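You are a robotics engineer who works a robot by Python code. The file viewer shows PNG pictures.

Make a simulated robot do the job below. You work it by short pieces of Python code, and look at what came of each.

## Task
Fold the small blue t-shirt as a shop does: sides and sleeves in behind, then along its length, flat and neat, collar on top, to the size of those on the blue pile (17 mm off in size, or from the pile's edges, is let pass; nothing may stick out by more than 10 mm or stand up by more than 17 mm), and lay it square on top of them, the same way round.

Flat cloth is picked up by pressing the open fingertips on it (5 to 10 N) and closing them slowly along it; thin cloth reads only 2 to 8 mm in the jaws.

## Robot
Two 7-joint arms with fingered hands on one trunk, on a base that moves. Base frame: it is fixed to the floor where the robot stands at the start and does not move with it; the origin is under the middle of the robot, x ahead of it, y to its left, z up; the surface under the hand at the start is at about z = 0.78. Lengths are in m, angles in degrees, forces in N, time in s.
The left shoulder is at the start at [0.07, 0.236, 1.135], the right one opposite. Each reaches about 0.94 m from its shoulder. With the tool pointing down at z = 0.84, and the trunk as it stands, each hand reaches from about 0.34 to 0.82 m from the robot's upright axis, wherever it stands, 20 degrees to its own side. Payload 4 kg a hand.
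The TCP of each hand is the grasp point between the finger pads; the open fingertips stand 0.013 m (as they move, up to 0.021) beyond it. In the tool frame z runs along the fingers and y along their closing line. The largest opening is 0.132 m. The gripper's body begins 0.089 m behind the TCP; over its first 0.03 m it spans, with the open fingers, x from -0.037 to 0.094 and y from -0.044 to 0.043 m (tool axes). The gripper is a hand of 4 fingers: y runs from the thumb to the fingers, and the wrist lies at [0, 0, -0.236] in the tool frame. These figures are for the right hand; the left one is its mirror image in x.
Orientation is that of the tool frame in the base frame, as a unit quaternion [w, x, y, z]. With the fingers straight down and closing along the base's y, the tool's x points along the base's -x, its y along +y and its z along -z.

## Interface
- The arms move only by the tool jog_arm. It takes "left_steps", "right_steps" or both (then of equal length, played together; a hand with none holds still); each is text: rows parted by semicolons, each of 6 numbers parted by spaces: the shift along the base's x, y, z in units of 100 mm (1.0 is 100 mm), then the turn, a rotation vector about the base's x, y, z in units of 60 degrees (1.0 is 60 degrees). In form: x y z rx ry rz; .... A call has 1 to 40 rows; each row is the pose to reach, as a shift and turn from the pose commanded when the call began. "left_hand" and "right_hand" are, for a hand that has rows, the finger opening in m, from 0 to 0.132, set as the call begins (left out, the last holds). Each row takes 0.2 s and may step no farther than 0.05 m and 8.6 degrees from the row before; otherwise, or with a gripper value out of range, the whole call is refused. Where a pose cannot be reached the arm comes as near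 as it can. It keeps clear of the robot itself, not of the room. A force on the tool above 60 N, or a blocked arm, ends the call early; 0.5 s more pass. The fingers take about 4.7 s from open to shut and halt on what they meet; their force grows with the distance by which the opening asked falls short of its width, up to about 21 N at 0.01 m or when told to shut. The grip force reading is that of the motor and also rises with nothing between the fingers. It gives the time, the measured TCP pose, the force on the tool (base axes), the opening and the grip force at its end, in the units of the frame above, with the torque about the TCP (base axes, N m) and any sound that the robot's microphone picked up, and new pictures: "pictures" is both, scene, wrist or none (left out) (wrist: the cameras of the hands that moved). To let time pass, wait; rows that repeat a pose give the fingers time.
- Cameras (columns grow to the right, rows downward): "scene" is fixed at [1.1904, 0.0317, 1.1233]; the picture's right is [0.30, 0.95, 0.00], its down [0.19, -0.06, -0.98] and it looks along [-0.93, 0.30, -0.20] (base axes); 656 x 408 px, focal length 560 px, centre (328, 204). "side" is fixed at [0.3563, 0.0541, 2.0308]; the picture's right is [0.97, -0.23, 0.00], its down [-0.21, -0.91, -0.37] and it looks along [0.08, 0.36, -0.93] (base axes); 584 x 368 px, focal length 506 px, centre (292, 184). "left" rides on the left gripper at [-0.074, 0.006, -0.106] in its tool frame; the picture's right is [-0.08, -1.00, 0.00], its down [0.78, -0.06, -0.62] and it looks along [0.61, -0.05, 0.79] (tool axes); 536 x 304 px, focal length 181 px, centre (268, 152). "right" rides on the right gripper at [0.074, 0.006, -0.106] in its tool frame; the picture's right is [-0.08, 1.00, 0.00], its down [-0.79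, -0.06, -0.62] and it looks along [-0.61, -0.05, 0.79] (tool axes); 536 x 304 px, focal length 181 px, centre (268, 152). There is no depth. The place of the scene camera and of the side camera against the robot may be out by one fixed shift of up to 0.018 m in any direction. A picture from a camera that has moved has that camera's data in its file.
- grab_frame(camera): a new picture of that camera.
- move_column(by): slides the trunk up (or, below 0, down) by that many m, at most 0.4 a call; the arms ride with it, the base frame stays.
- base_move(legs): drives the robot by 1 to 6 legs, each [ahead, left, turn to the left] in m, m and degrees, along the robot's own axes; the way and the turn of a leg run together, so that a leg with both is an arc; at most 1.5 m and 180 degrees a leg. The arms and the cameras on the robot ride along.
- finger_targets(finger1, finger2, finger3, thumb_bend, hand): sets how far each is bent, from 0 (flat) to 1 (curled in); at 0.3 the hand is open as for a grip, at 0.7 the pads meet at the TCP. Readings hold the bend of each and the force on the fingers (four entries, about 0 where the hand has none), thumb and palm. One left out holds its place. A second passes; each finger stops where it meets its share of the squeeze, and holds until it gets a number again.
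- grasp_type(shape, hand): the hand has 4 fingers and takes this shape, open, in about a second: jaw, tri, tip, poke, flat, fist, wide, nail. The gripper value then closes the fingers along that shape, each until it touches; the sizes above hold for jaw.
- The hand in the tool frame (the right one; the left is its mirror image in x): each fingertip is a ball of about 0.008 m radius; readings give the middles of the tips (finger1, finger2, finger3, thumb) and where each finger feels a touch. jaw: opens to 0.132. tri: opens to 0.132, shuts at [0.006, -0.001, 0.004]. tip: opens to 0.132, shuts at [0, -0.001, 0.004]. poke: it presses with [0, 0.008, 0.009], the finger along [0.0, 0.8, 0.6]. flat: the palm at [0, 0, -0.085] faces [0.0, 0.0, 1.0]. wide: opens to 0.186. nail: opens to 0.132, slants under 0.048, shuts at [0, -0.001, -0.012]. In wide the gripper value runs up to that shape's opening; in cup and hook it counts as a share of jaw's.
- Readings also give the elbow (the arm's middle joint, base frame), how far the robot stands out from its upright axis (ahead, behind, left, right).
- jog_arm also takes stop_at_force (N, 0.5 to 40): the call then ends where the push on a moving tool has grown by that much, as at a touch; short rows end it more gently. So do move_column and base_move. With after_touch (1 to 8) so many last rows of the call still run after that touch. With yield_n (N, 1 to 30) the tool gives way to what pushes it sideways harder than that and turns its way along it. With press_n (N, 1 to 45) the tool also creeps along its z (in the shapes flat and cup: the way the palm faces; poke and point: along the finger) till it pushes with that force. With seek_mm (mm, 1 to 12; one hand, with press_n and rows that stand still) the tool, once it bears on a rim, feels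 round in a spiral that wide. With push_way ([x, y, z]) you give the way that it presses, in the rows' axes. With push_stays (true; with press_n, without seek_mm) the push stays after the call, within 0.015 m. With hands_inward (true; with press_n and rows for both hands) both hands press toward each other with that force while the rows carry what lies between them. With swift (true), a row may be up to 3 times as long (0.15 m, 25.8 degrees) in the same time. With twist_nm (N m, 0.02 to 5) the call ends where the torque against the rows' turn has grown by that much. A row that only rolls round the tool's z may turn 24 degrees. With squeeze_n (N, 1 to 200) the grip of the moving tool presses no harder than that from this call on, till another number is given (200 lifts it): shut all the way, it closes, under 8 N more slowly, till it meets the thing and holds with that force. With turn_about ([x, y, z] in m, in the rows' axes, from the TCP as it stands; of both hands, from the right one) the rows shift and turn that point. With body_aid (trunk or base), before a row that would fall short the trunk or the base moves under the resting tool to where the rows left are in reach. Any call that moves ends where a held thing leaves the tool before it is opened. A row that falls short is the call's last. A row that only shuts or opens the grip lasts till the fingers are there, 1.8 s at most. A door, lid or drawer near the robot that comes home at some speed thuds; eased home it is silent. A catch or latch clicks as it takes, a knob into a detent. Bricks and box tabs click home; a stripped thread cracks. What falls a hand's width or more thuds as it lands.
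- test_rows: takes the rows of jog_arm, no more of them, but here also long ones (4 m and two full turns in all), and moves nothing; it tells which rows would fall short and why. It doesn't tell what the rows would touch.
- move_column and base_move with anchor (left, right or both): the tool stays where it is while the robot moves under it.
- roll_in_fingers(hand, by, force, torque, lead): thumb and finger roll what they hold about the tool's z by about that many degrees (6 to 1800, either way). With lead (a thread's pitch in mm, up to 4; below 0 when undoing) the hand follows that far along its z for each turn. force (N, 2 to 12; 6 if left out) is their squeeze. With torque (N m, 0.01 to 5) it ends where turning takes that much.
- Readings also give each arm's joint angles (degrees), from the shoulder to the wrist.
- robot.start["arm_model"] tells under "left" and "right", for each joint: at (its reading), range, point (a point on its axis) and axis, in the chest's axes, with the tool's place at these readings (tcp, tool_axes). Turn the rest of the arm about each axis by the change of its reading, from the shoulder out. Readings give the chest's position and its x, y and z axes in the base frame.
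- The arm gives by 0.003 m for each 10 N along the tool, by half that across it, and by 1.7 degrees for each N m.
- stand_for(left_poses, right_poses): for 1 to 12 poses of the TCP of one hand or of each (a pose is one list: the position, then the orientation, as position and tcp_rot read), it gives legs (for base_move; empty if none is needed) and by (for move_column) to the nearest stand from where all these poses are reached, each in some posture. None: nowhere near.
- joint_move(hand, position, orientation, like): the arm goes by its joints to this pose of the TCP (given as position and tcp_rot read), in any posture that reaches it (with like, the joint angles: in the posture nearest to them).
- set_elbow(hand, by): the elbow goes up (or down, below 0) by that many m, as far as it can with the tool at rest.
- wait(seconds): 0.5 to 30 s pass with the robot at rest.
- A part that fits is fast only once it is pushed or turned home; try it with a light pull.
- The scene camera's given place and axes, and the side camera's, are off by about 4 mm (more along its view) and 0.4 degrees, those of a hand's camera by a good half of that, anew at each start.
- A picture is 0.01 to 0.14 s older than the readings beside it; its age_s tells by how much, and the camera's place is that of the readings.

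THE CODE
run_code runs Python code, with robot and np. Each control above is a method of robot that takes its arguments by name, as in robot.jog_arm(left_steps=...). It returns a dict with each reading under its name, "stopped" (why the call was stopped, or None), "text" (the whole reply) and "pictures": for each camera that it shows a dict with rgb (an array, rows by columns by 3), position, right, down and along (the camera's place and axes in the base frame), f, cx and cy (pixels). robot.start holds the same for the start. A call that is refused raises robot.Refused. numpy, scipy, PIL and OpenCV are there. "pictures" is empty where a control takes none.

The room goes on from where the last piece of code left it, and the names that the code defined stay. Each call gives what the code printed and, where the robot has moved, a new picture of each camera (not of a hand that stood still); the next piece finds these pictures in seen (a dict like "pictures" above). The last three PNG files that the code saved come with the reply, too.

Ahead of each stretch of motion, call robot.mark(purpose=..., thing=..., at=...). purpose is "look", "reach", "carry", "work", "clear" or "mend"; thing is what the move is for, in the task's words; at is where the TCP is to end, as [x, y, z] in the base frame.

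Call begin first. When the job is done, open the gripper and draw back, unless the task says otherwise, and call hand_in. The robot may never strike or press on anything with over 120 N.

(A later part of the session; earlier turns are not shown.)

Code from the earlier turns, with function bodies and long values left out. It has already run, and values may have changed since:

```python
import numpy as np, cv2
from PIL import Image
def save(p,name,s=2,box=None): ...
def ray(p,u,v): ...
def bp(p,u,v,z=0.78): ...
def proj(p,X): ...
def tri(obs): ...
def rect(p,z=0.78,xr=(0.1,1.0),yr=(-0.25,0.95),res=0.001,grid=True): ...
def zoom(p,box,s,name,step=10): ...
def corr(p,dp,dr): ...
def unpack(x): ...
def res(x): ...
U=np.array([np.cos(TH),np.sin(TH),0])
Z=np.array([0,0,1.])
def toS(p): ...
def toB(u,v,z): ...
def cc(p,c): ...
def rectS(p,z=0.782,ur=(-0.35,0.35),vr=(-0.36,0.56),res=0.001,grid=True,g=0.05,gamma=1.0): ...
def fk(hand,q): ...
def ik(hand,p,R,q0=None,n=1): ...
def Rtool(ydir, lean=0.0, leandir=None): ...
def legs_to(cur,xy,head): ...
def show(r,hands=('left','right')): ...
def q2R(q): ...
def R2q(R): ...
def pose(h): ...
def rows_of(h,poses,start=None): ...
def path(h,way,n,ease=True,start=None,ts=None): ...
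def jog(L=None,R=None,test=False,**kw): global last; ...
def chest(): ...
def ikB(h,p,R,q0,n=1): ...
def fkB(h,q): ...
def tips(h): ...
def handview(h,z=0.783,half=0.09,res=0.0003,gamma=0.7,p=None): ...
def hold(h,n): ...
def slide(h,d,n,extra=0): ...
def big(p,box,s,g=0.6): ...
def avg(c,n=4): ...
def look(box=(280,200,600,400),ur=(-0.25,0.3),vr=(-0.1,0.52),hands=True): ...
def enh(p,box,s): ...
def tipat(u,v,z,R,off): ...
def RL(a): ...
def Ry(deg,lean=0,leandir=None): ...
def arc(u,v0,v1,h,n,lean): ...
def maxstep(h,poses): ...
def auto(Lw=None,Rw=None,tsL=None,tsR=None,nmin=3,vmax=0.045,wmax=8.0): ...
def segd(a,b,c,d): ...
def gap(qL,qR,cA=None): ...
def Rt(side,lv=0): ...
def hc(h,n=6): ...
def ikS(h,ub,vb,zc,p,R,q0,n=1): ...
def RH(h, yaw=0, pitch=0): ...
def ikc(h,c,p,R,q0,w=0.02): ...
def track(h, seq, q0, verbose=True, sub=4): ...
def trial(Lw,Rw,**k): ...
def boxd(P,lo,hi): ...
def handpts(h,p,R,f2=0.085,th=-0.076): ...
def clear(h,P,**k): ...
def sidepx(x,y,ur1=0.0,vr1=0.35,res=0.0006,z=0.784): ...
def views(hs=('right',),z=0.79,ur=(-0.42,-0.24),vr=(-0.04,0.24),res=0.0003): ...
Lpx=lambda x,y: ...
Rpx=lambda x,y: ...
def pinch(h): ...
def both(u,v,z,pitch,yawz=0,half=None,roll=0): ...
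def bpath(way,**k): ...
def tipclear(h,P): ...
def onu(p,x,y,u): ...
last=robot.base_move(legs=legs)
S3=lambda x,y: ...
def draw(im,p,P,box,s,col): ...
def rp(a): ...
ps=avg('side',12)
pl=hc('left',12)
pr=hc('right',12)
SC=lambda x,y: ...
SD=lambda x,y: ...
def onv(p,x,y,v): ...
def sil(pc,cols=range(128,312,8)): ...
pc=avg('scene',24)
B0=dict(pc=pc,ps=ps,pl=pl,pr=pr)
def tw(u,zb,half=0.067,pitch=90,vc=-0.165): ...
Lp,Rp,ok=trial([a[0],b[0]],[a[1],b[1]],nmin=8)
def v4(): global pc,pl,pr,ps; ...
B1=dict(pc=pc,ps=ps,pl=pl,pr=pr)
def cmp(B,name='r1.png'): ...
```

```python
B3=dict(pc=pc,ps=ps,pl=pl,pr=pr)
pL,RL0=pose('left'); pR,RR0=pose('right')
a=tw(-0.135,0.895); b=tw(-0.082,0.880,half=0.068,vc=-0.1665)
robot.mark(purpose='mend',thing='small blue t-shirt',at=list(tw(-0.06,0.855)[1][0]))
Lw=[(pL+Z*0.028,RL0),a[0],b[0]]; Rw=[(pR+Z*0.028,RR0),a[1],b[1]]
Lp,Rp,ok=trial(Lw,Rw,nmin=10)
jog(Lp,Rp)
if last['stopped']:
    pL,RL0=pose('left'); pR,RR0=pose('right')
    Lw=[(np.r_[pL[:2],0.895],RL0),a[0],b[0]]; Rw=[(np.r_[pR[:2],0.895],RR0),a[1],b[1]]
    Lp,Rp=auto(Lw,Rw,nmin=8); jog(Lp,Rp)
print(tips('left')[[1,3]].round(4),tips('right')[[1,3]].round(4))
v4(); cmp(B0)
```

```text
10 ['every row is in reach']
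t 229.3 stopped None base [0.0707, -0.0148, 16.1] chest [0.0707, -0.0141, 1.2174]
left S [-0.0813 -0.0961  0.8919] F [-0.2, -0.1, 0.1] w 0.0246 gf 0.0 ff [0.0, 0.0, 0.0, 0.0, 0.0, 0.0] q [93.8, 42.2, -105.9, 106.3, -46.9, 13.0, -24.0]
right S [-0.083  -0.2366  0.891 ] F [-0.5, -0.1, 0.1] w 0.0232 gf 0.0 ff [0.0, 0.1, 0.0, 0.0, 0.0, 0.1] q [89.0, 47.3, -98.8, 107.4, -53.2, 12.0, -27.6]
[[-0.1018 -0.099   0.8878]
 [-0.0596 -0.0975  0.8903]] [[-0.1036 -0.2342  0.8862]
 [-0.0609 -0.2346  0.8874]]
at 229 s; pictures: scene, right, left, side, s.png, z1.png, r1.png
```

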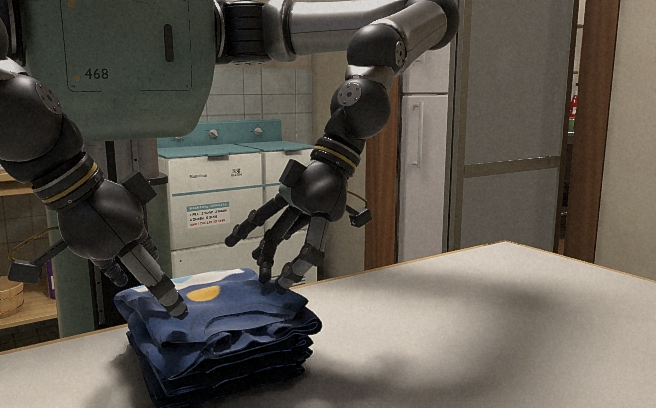

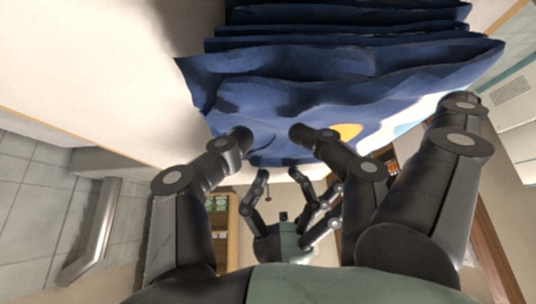

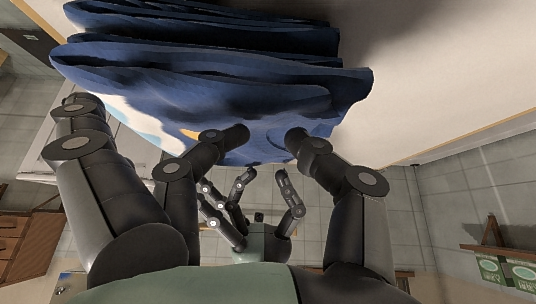

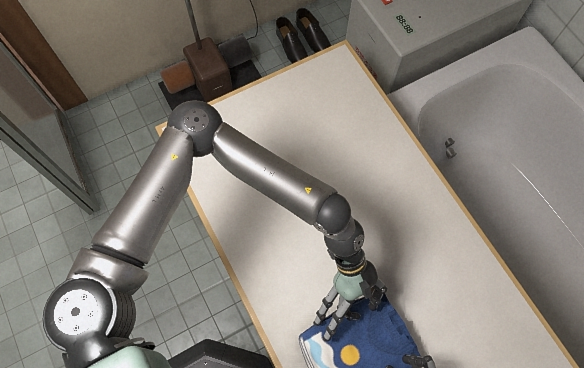

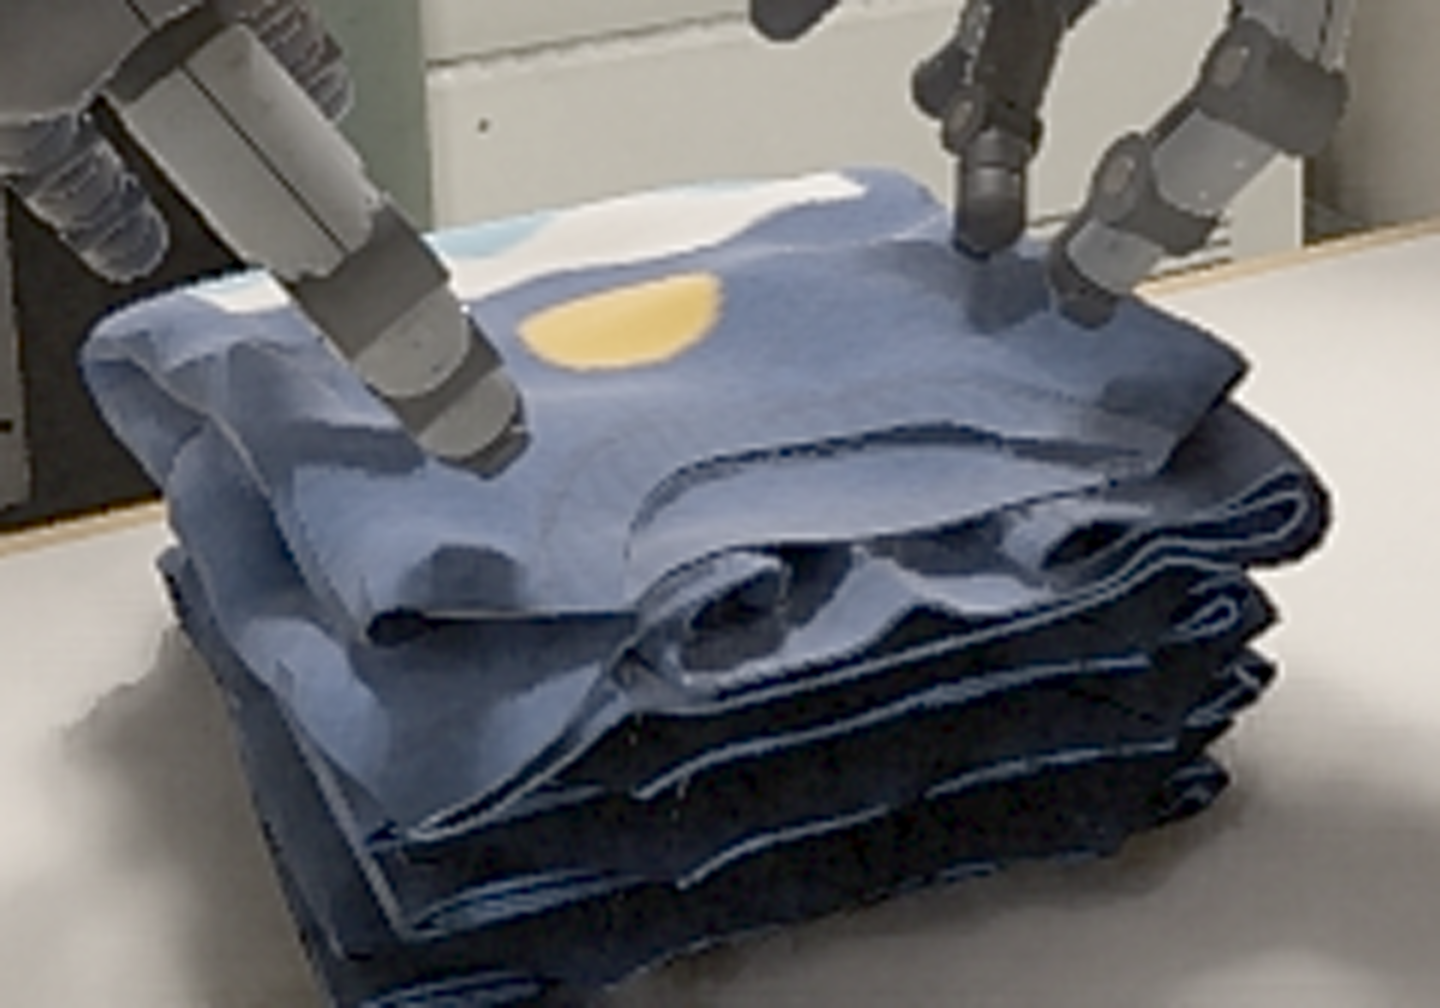

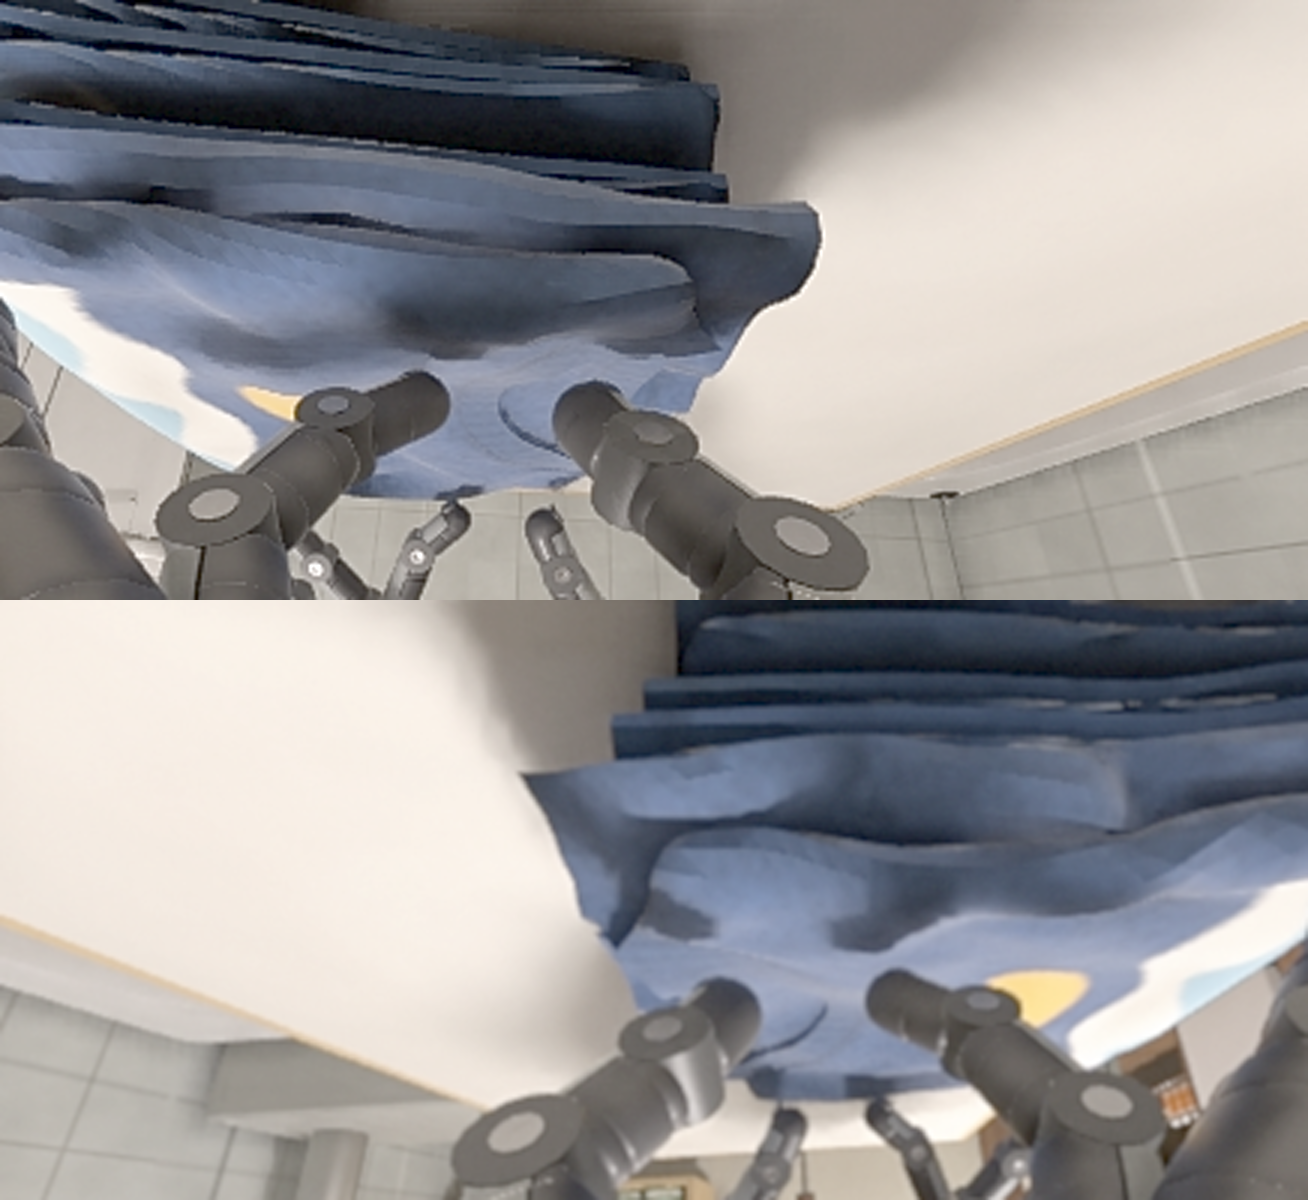

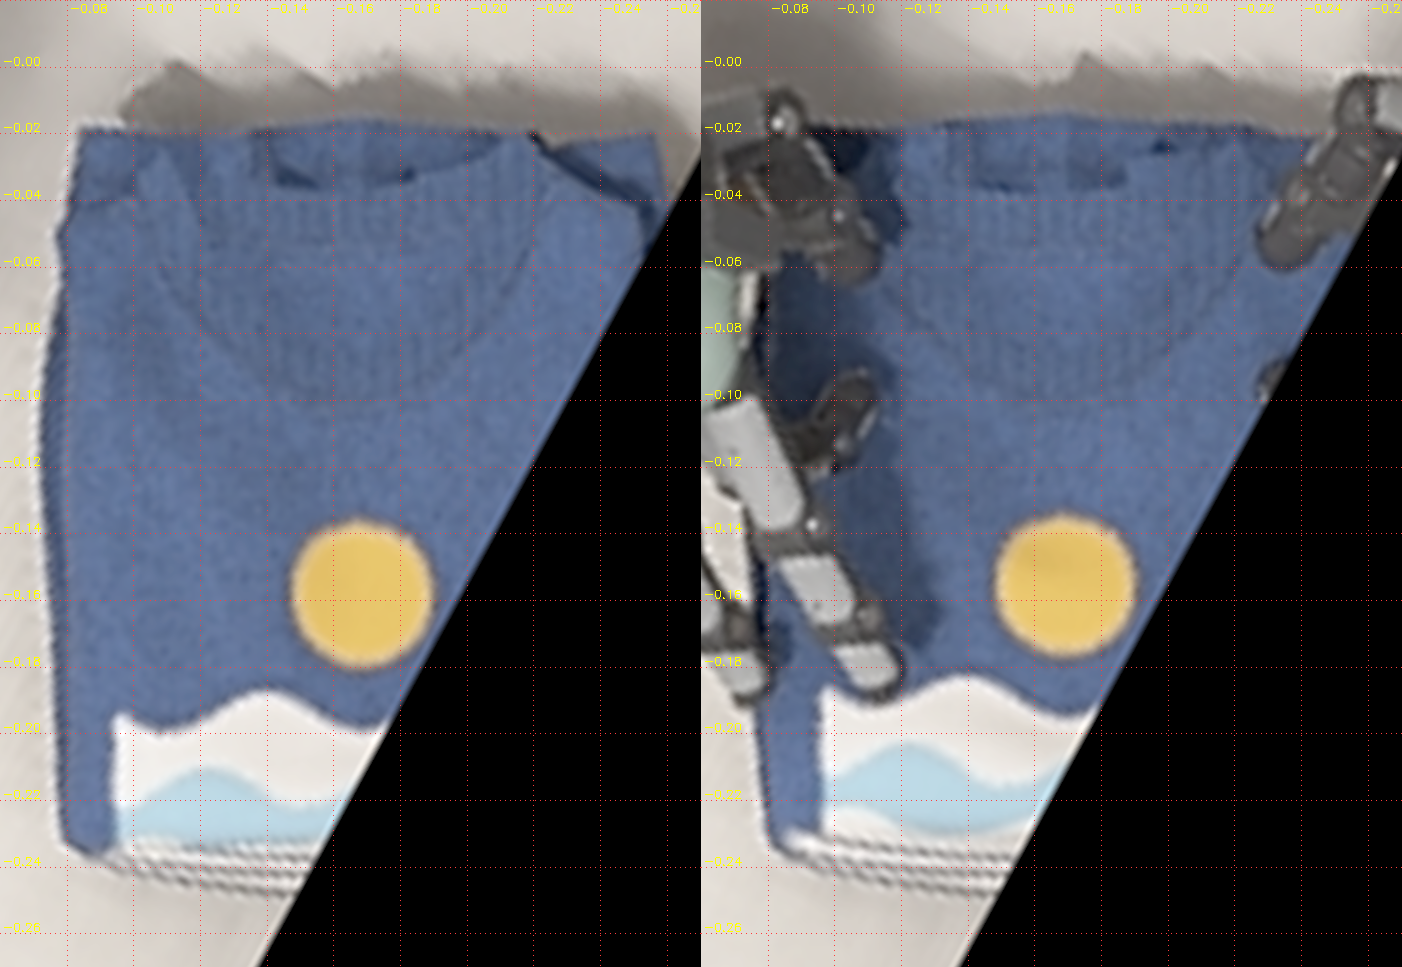

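```python
B4=dict(pc=pc,ps=ps,pl=pl,pr=pr)
jog(slide('left',-Z*0.03,6),slide('right',-Z*0.029,6),stop_at_force=2)
print(tips('left')[[1,3]].round(4),tips('right')[[1,3]].round(4))
v4(); cmp(B4)
```

```text
t 231.3 stopped stopped in row 6 (left hand): the force on the tool changed by as much as was asked; the commanded pose now lies on the row's line, as far along as the tool got base [0.0707, -0.0147, 16.1] chest [0.0704, -0.0142, 1.2174]
left S [-0.0818 -0.0962  0.8649] F [-0.1, 0.4, 1.7] w 0.0246 gf 0.0 ff [0.0, 0.1, 0.1, 0.1, 0.0, 0.0] q [90.8, 41.4, -106.8, 104.6, -45.1, 11.4, -26.1]
right S [-0.0827 -0.2371  0.8646] F [0.2, 0.0, 1.7] w 0.0232 gf 0.1 ff [0.0, 0.0, 0.1, 0.0, 0.1, 0.1] q [86.2, 46.7, -99.8, 105.6, -51.2, 10.5, -29.8]
[[-0.1023 -0.0991  0.8608]
 [-0.0601 -0.0975  0.8633]] [[-0.1032 -0.2347  0.8598]
 [-0.0617 -0.2354  0.8611]]
at 231 s; pictures: scene, right, left, side, s.png, z1.png, r1.png
```

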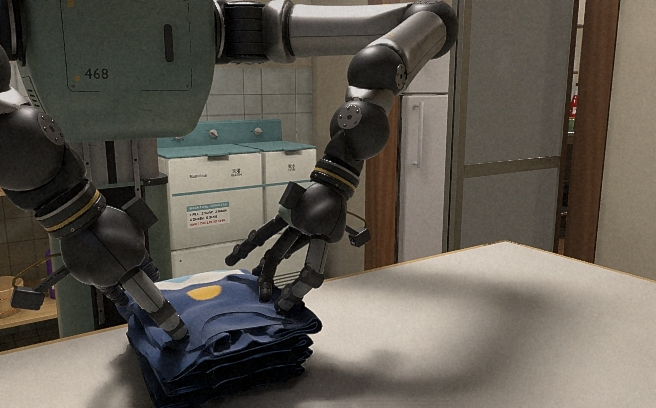

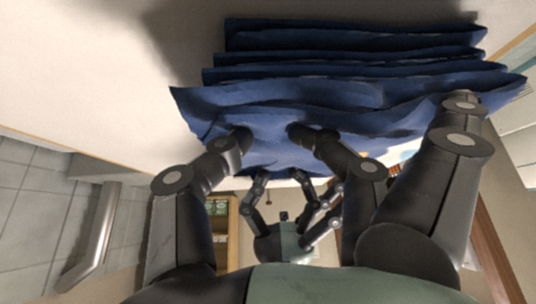

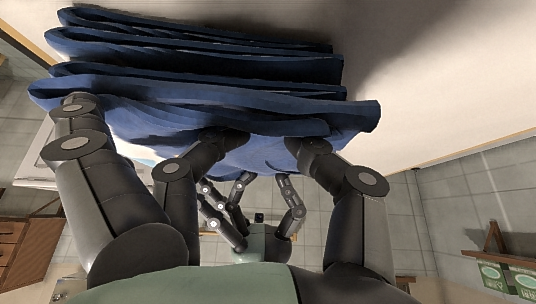

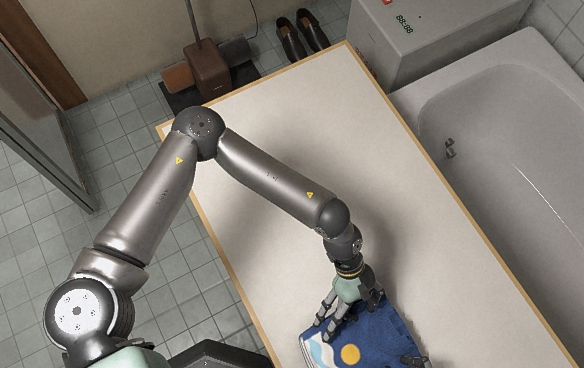

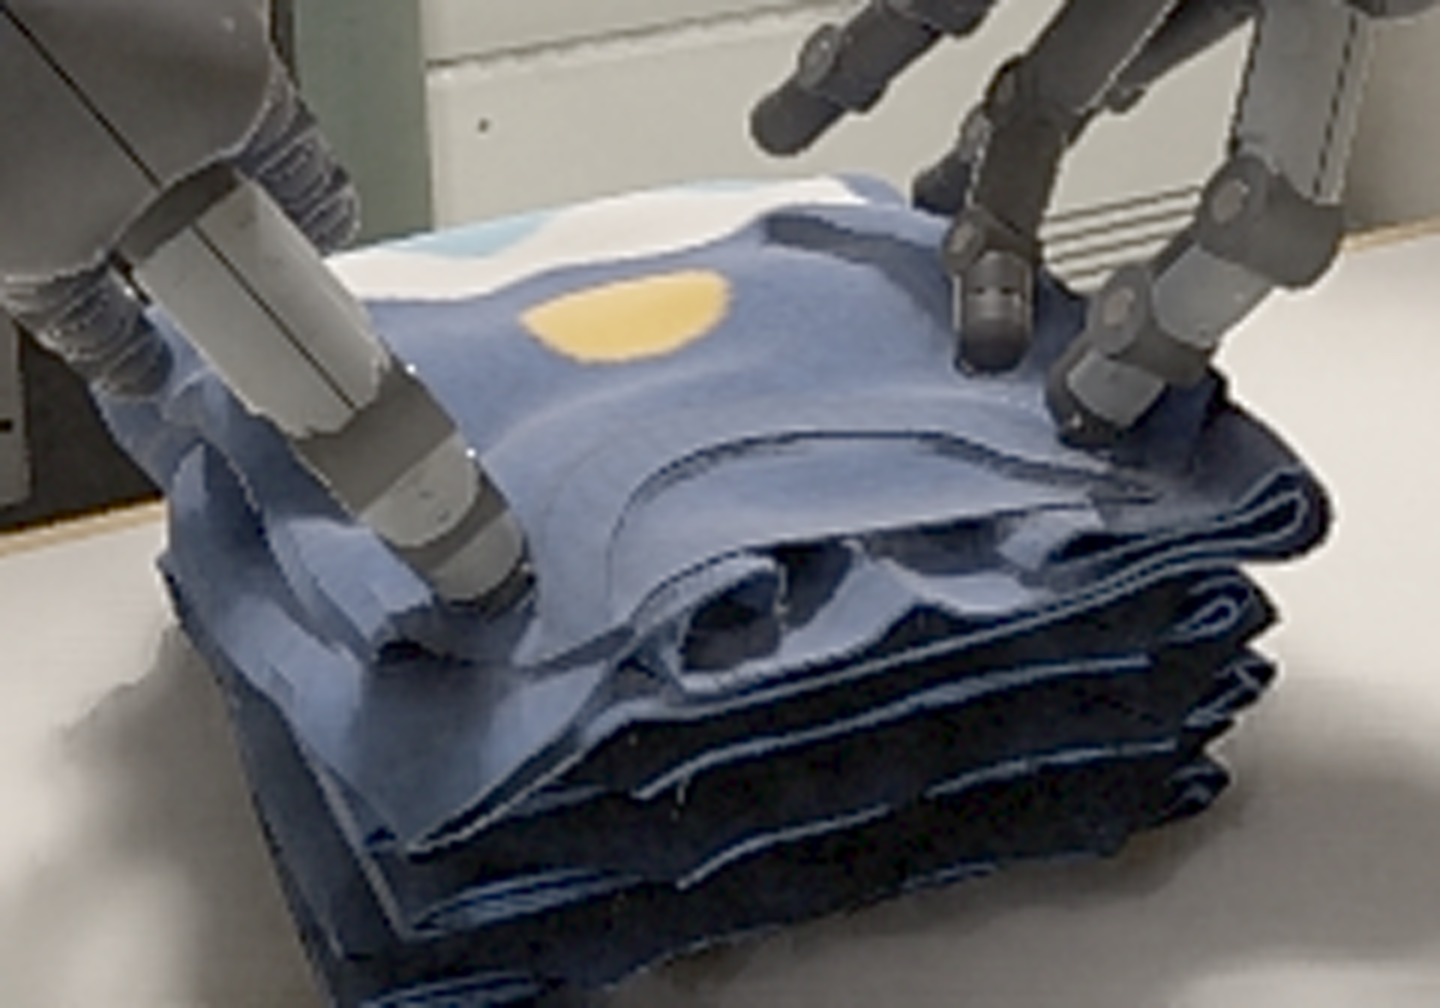

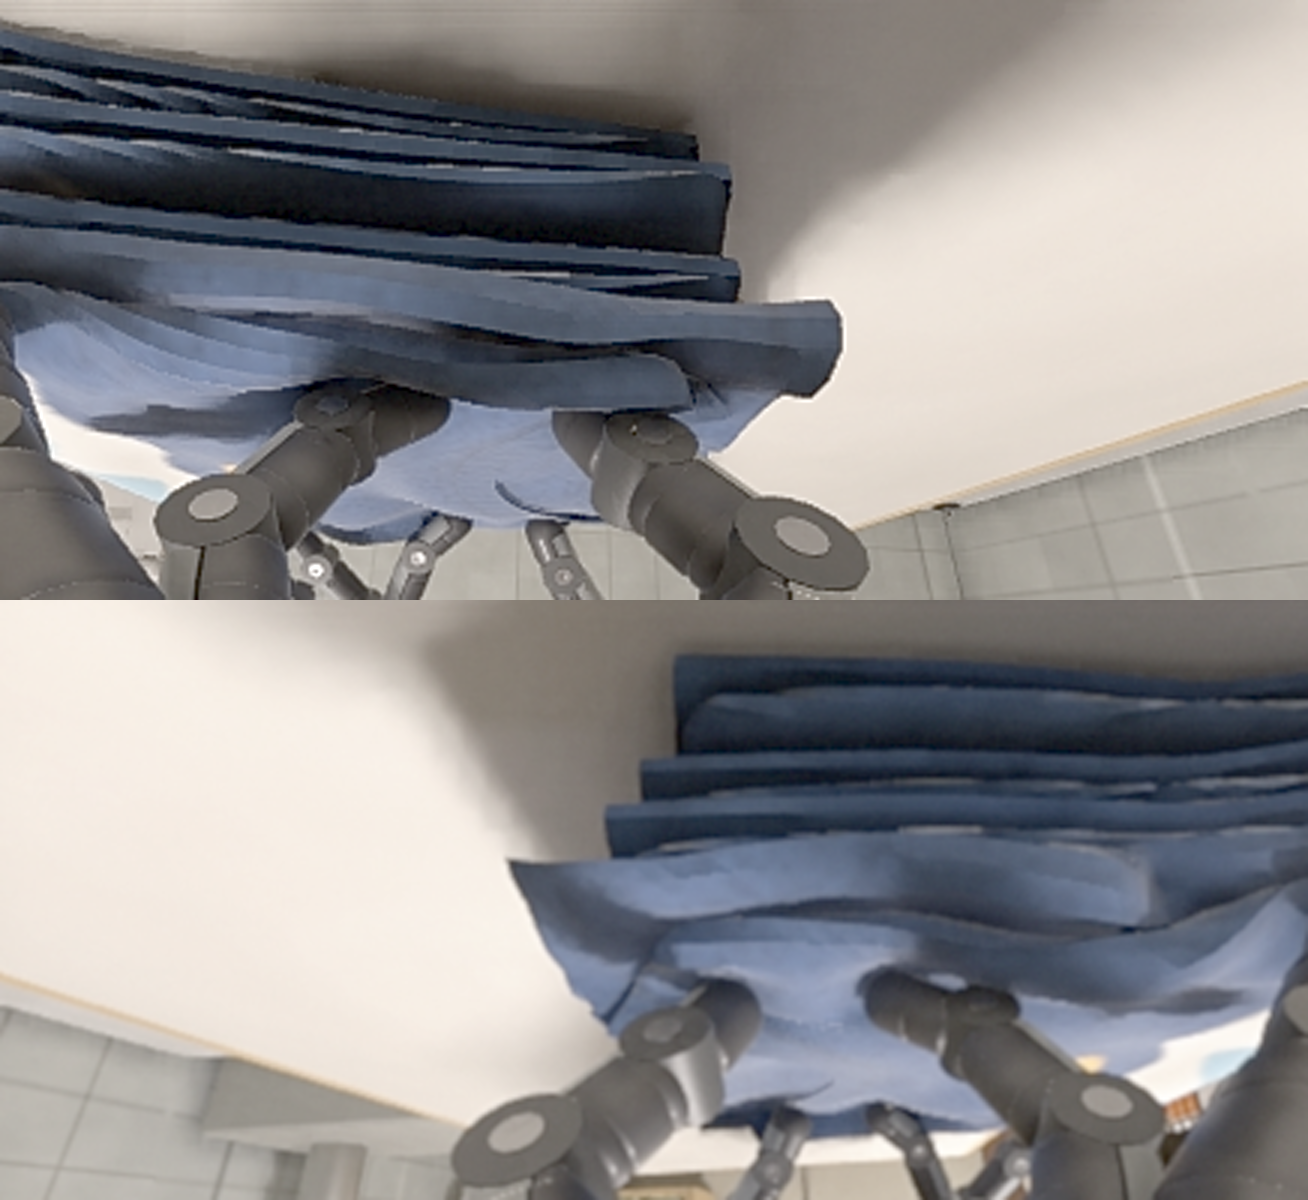

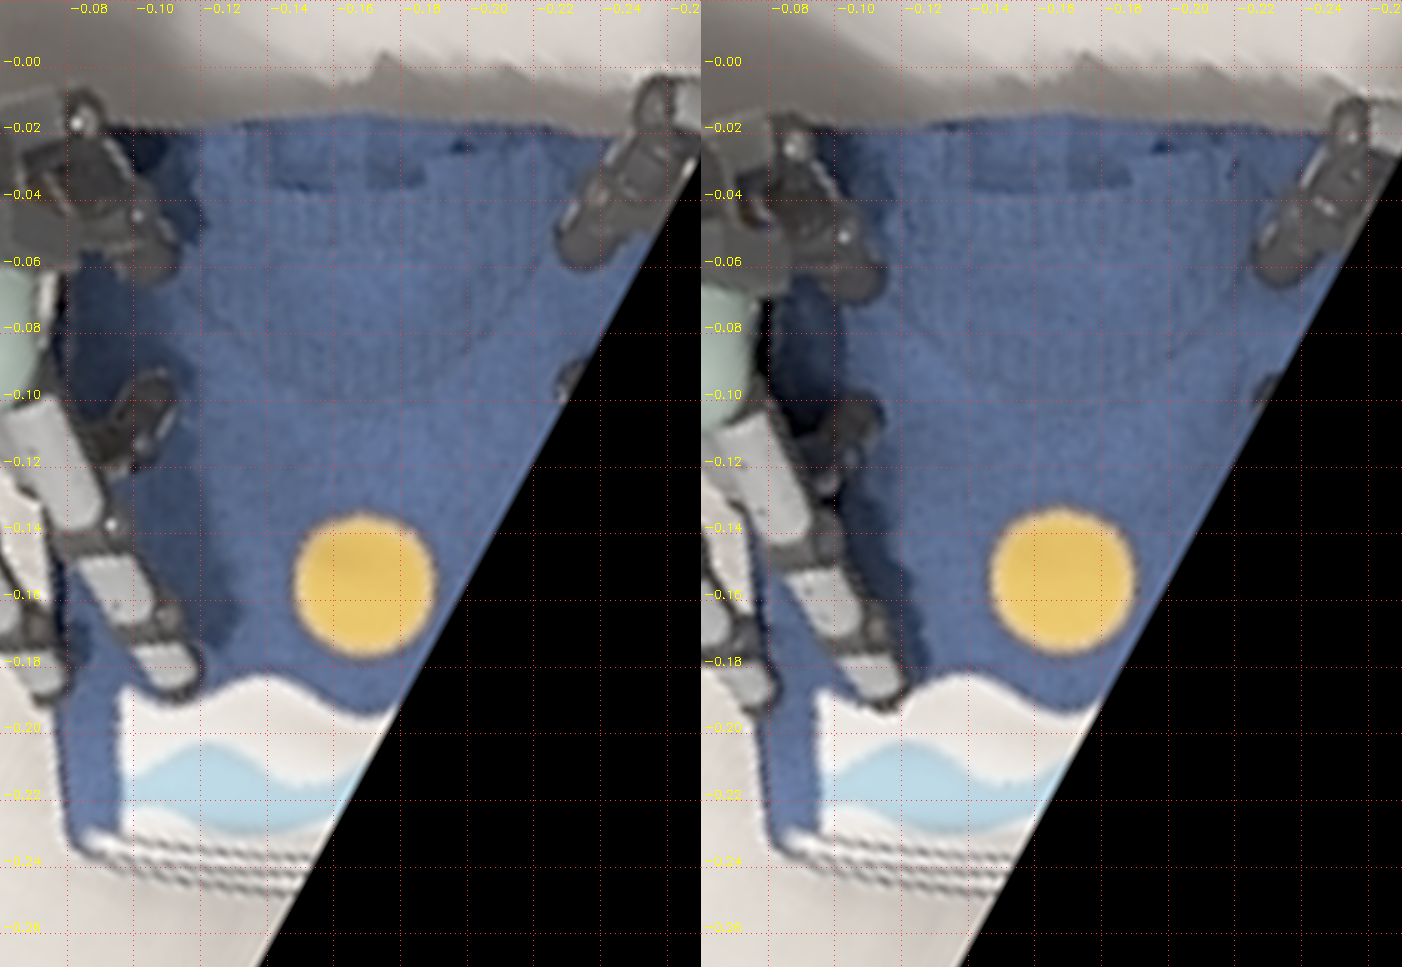

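```python
B5=dict(pc=pc,ps=ps,pl=pl,pr=pr)
jog(slide('left',U*0.014+Z*0.0005,6),slide('right',U*0.014+Z*0.0005,6))
print(tips('left')[[1,3]].round(4),tips('right')[[1,3]].round(4))
v4(); cmp(B5)
```

```text
t 233.0 stopped None base [0.0707, -0.0148, 16.1] chest [0.0704, -0.0142, 1.2174]
left S [-0.0679 -0.096   0.865 ] F [-0.6, -0.1, 0.8] w 0.0246 gf 0.1 ff [0.1, 0.1, 0.0, 0.1, 0.0, 0.0] q [90.8, 40.2, -106.6, 101.6, -45.4, 13.0, -27.2]
right S [-0.069  -0.2373  0.8649] F [-0.4, -0.2, 1.0] w 0.0235 gf 0.0 ff [0.1, 0.0, 0.1, 0.1, 0.1, 0.1] q [86.3, 45.4, -99.7, 102.6, -51.5, 11.8, -31.0]
[[-0.0883 -0.0987  0.8601]
 [-0.0462 -0.0973  0.8634]] [[-0.0895 -0.2349  0.8601]
 [-0.0469 -0.2356  0.8618]]
at 233 s; pictures: scene, right, left, side, s.png, z1.png, r1.png
```

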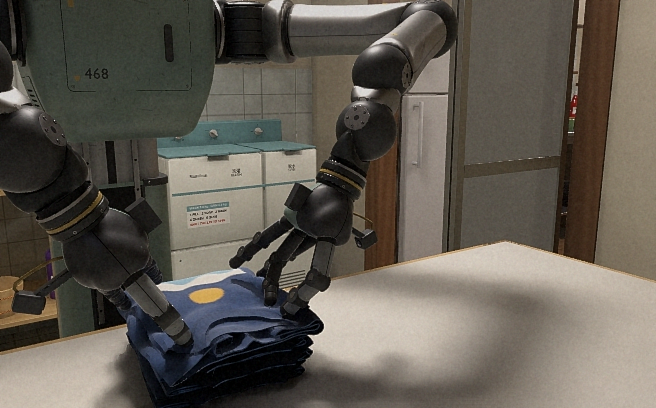

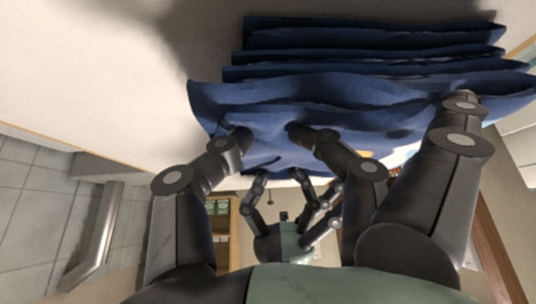

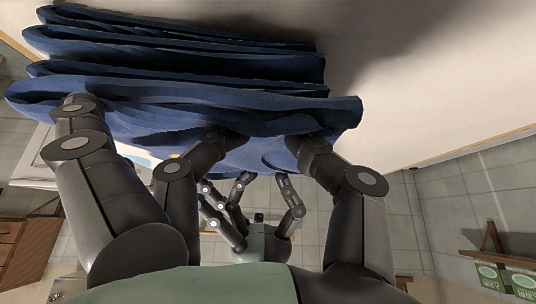

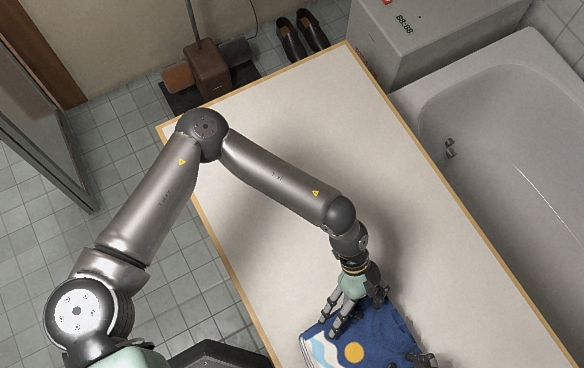

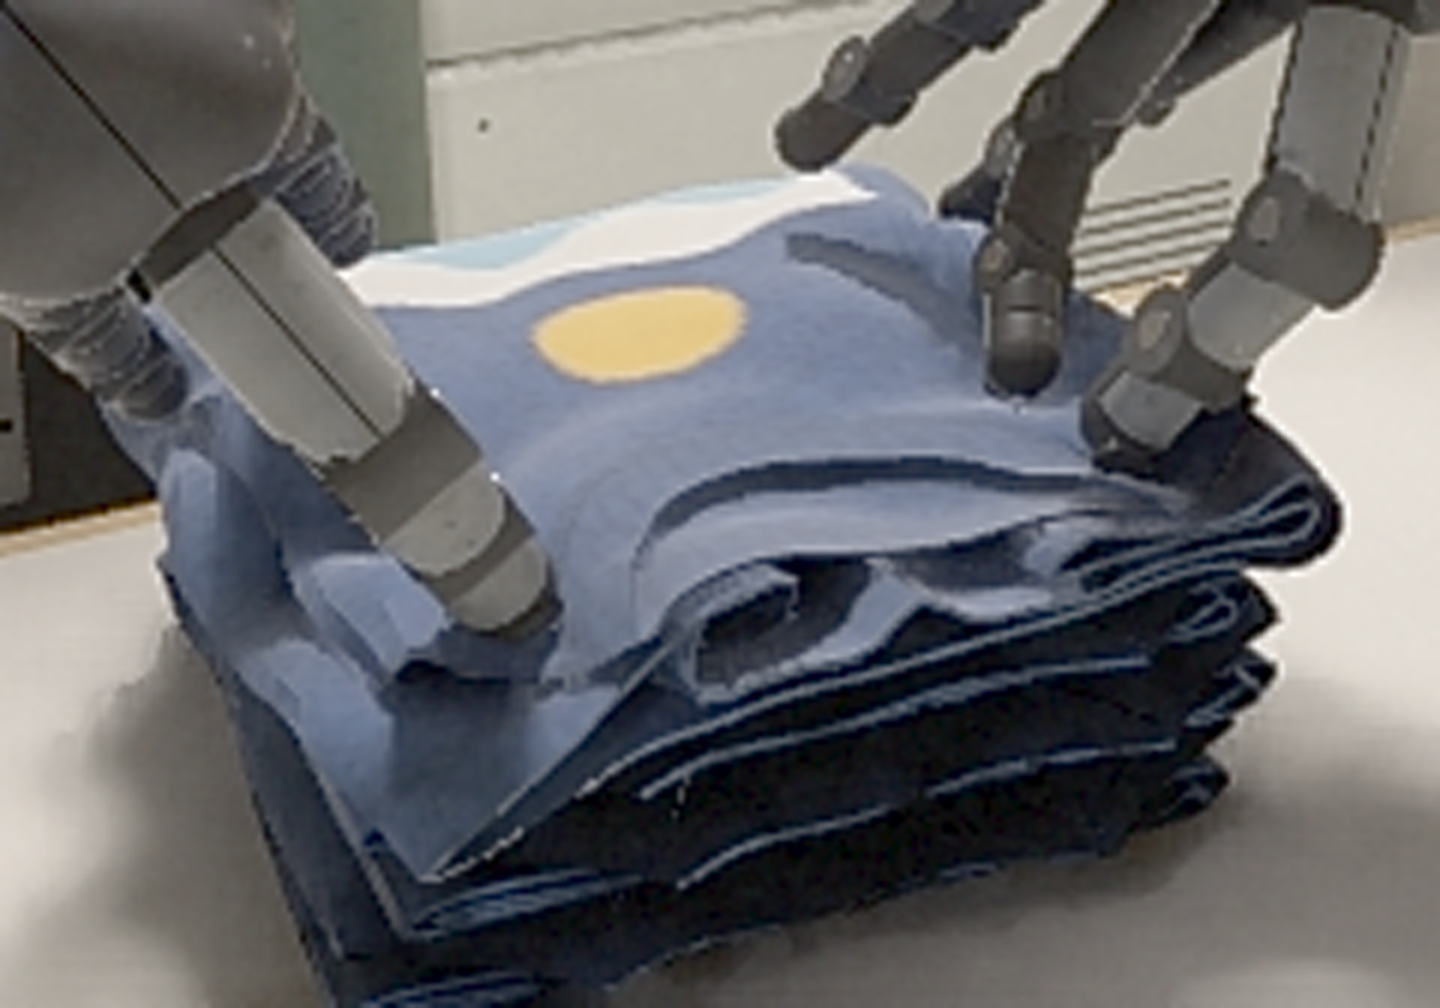

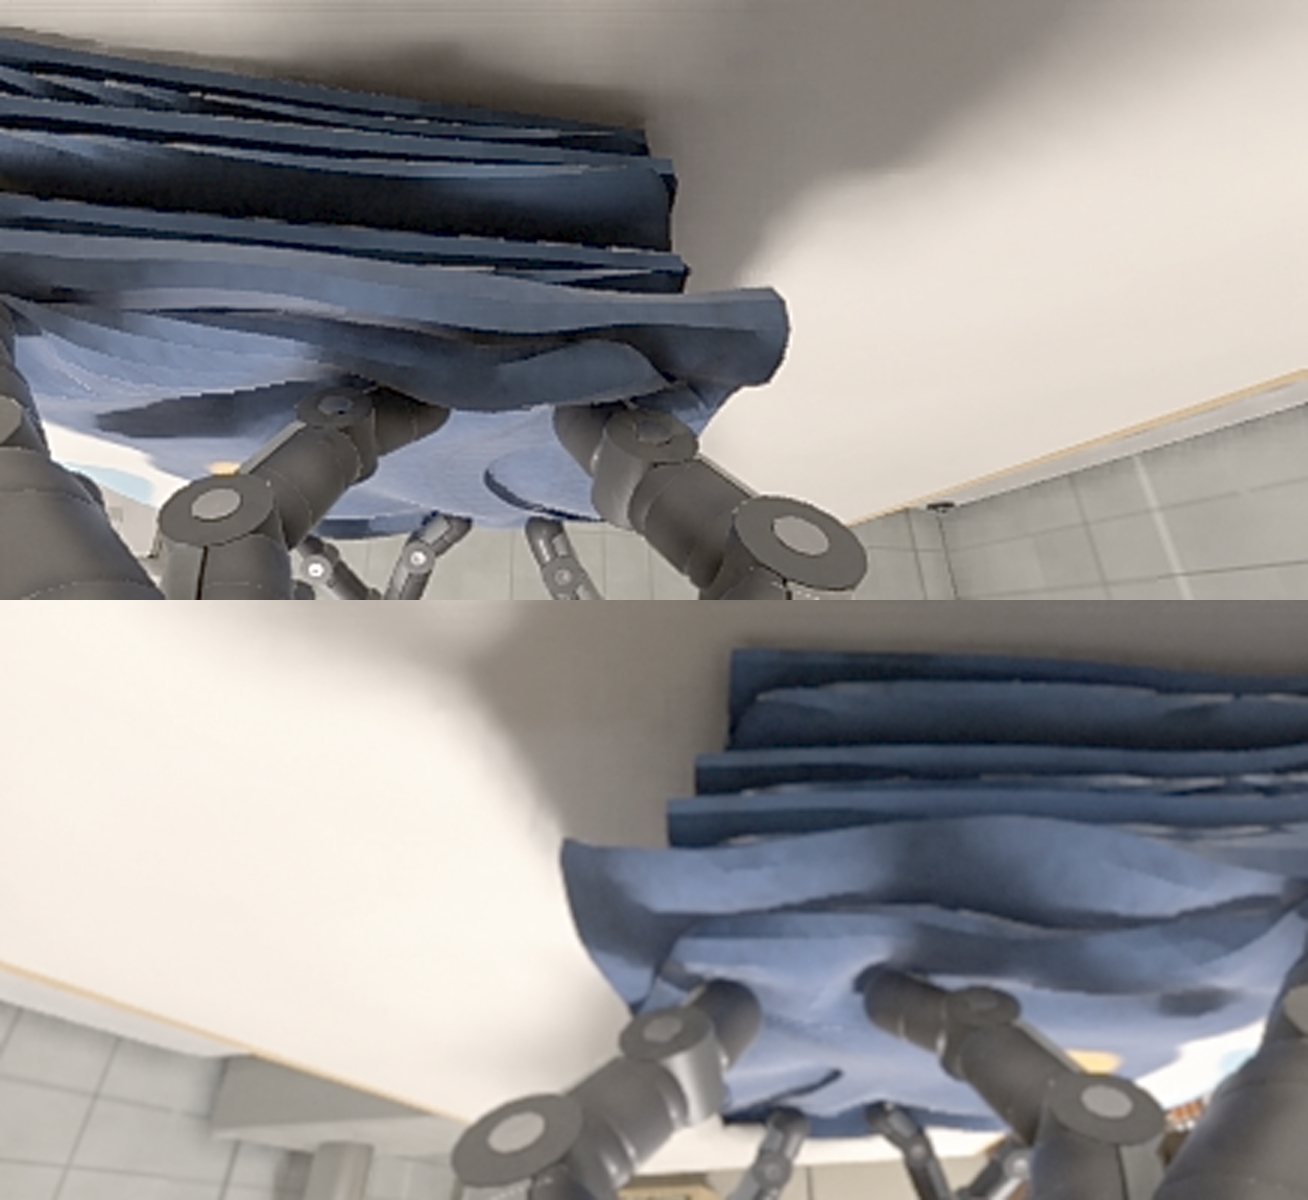

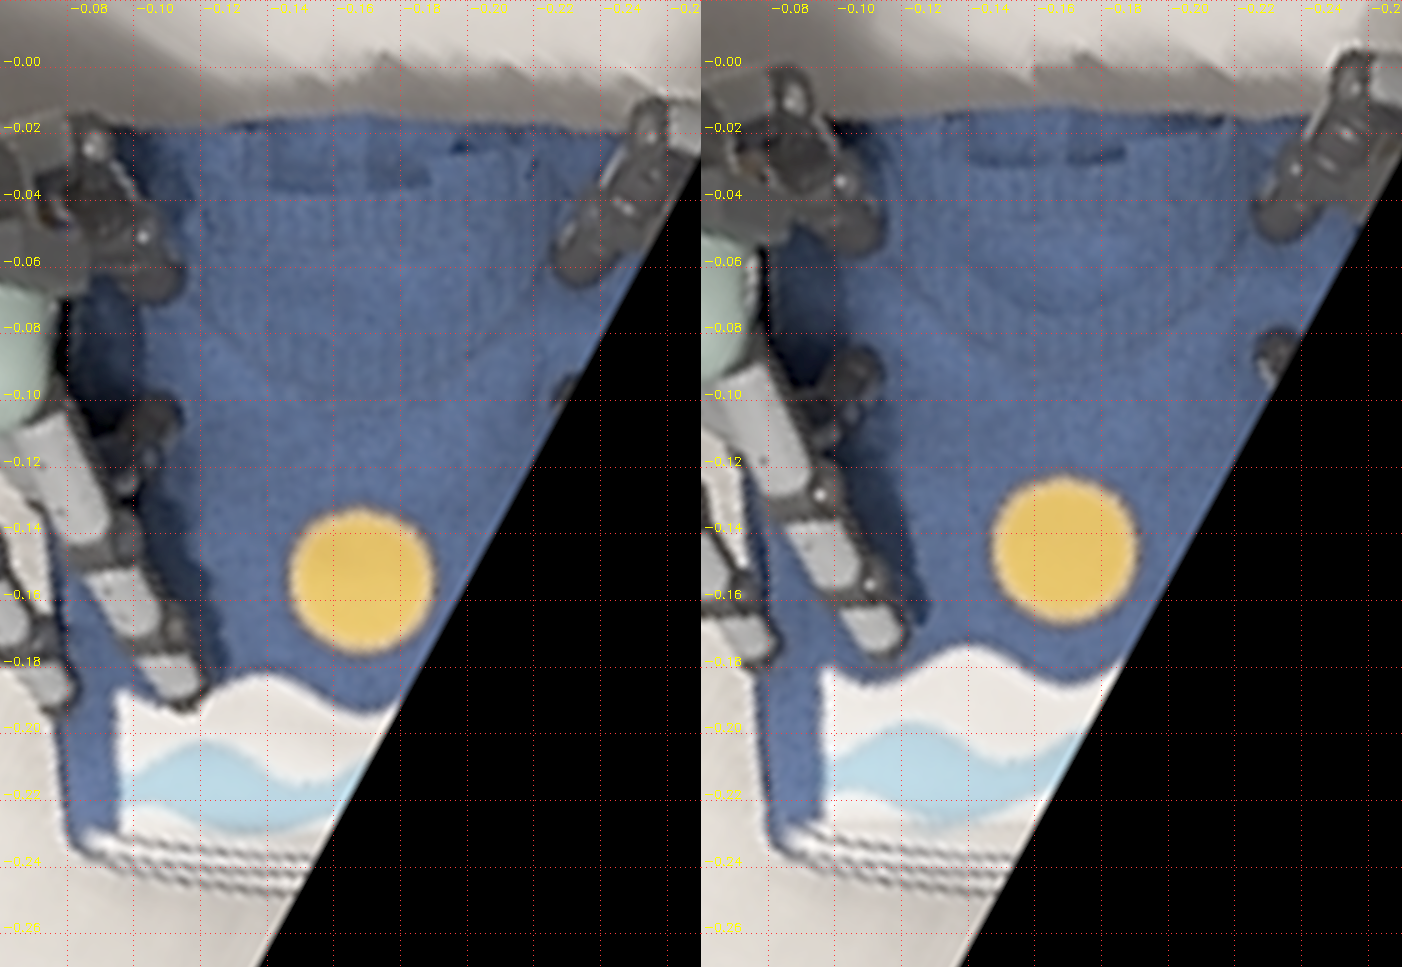

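```python
B6=dict(pc=pc,ps=ps,pl=pl,pr=pr)
pL,RL0=pose('left'); pR,RR0=pose('right')
rows=lambda p,R:[(p+Z*0.0018+U*0.002*i,R) for i in range(7)]
jog(rows(pL,RL0),rows(pR,RR0))
print(tips('left')[[1,3]].round(4),tips('right')[[1,3]].round(4))
v4(); cmp(B6)
```

```text
t 235.1 stopped None base [0.0707, -0.0148, 16.1] chest [0.0706, -0.0142, 1.2174]
left S [-0.0553 -0.096   0.8669] F [-0.5, -0.3, 0.3] w 0.0238 gf 0.1 ff [0.0, 0.0, 0.1, 0.1, 0.0, 0.1] q [90.9, 39.1, -106.5, 98.8, -45.8, 14.5, -28.1]
right S [-0.057  -0.2369  0.8672] F [0.4, -0.1, 0.4] w 0.0235 gf 0.0 ff [0.0, 0.1, 0.1, 0.0, 0.1, 0.1] q [86.7, 44.1, -99.5, 100.0, -52.0, 13.1, -31.8]
[[-0.0747 -0.0984  0.8625]
 [-0.0339 -0.0981  0.8639]] [[-0.0775 -0.2344  0.8624]
 [-0.0349 -0.2352  0.8641]]
at 235 s; pictures: scene, right, left, side, s.png, z1.png, r1.png
```

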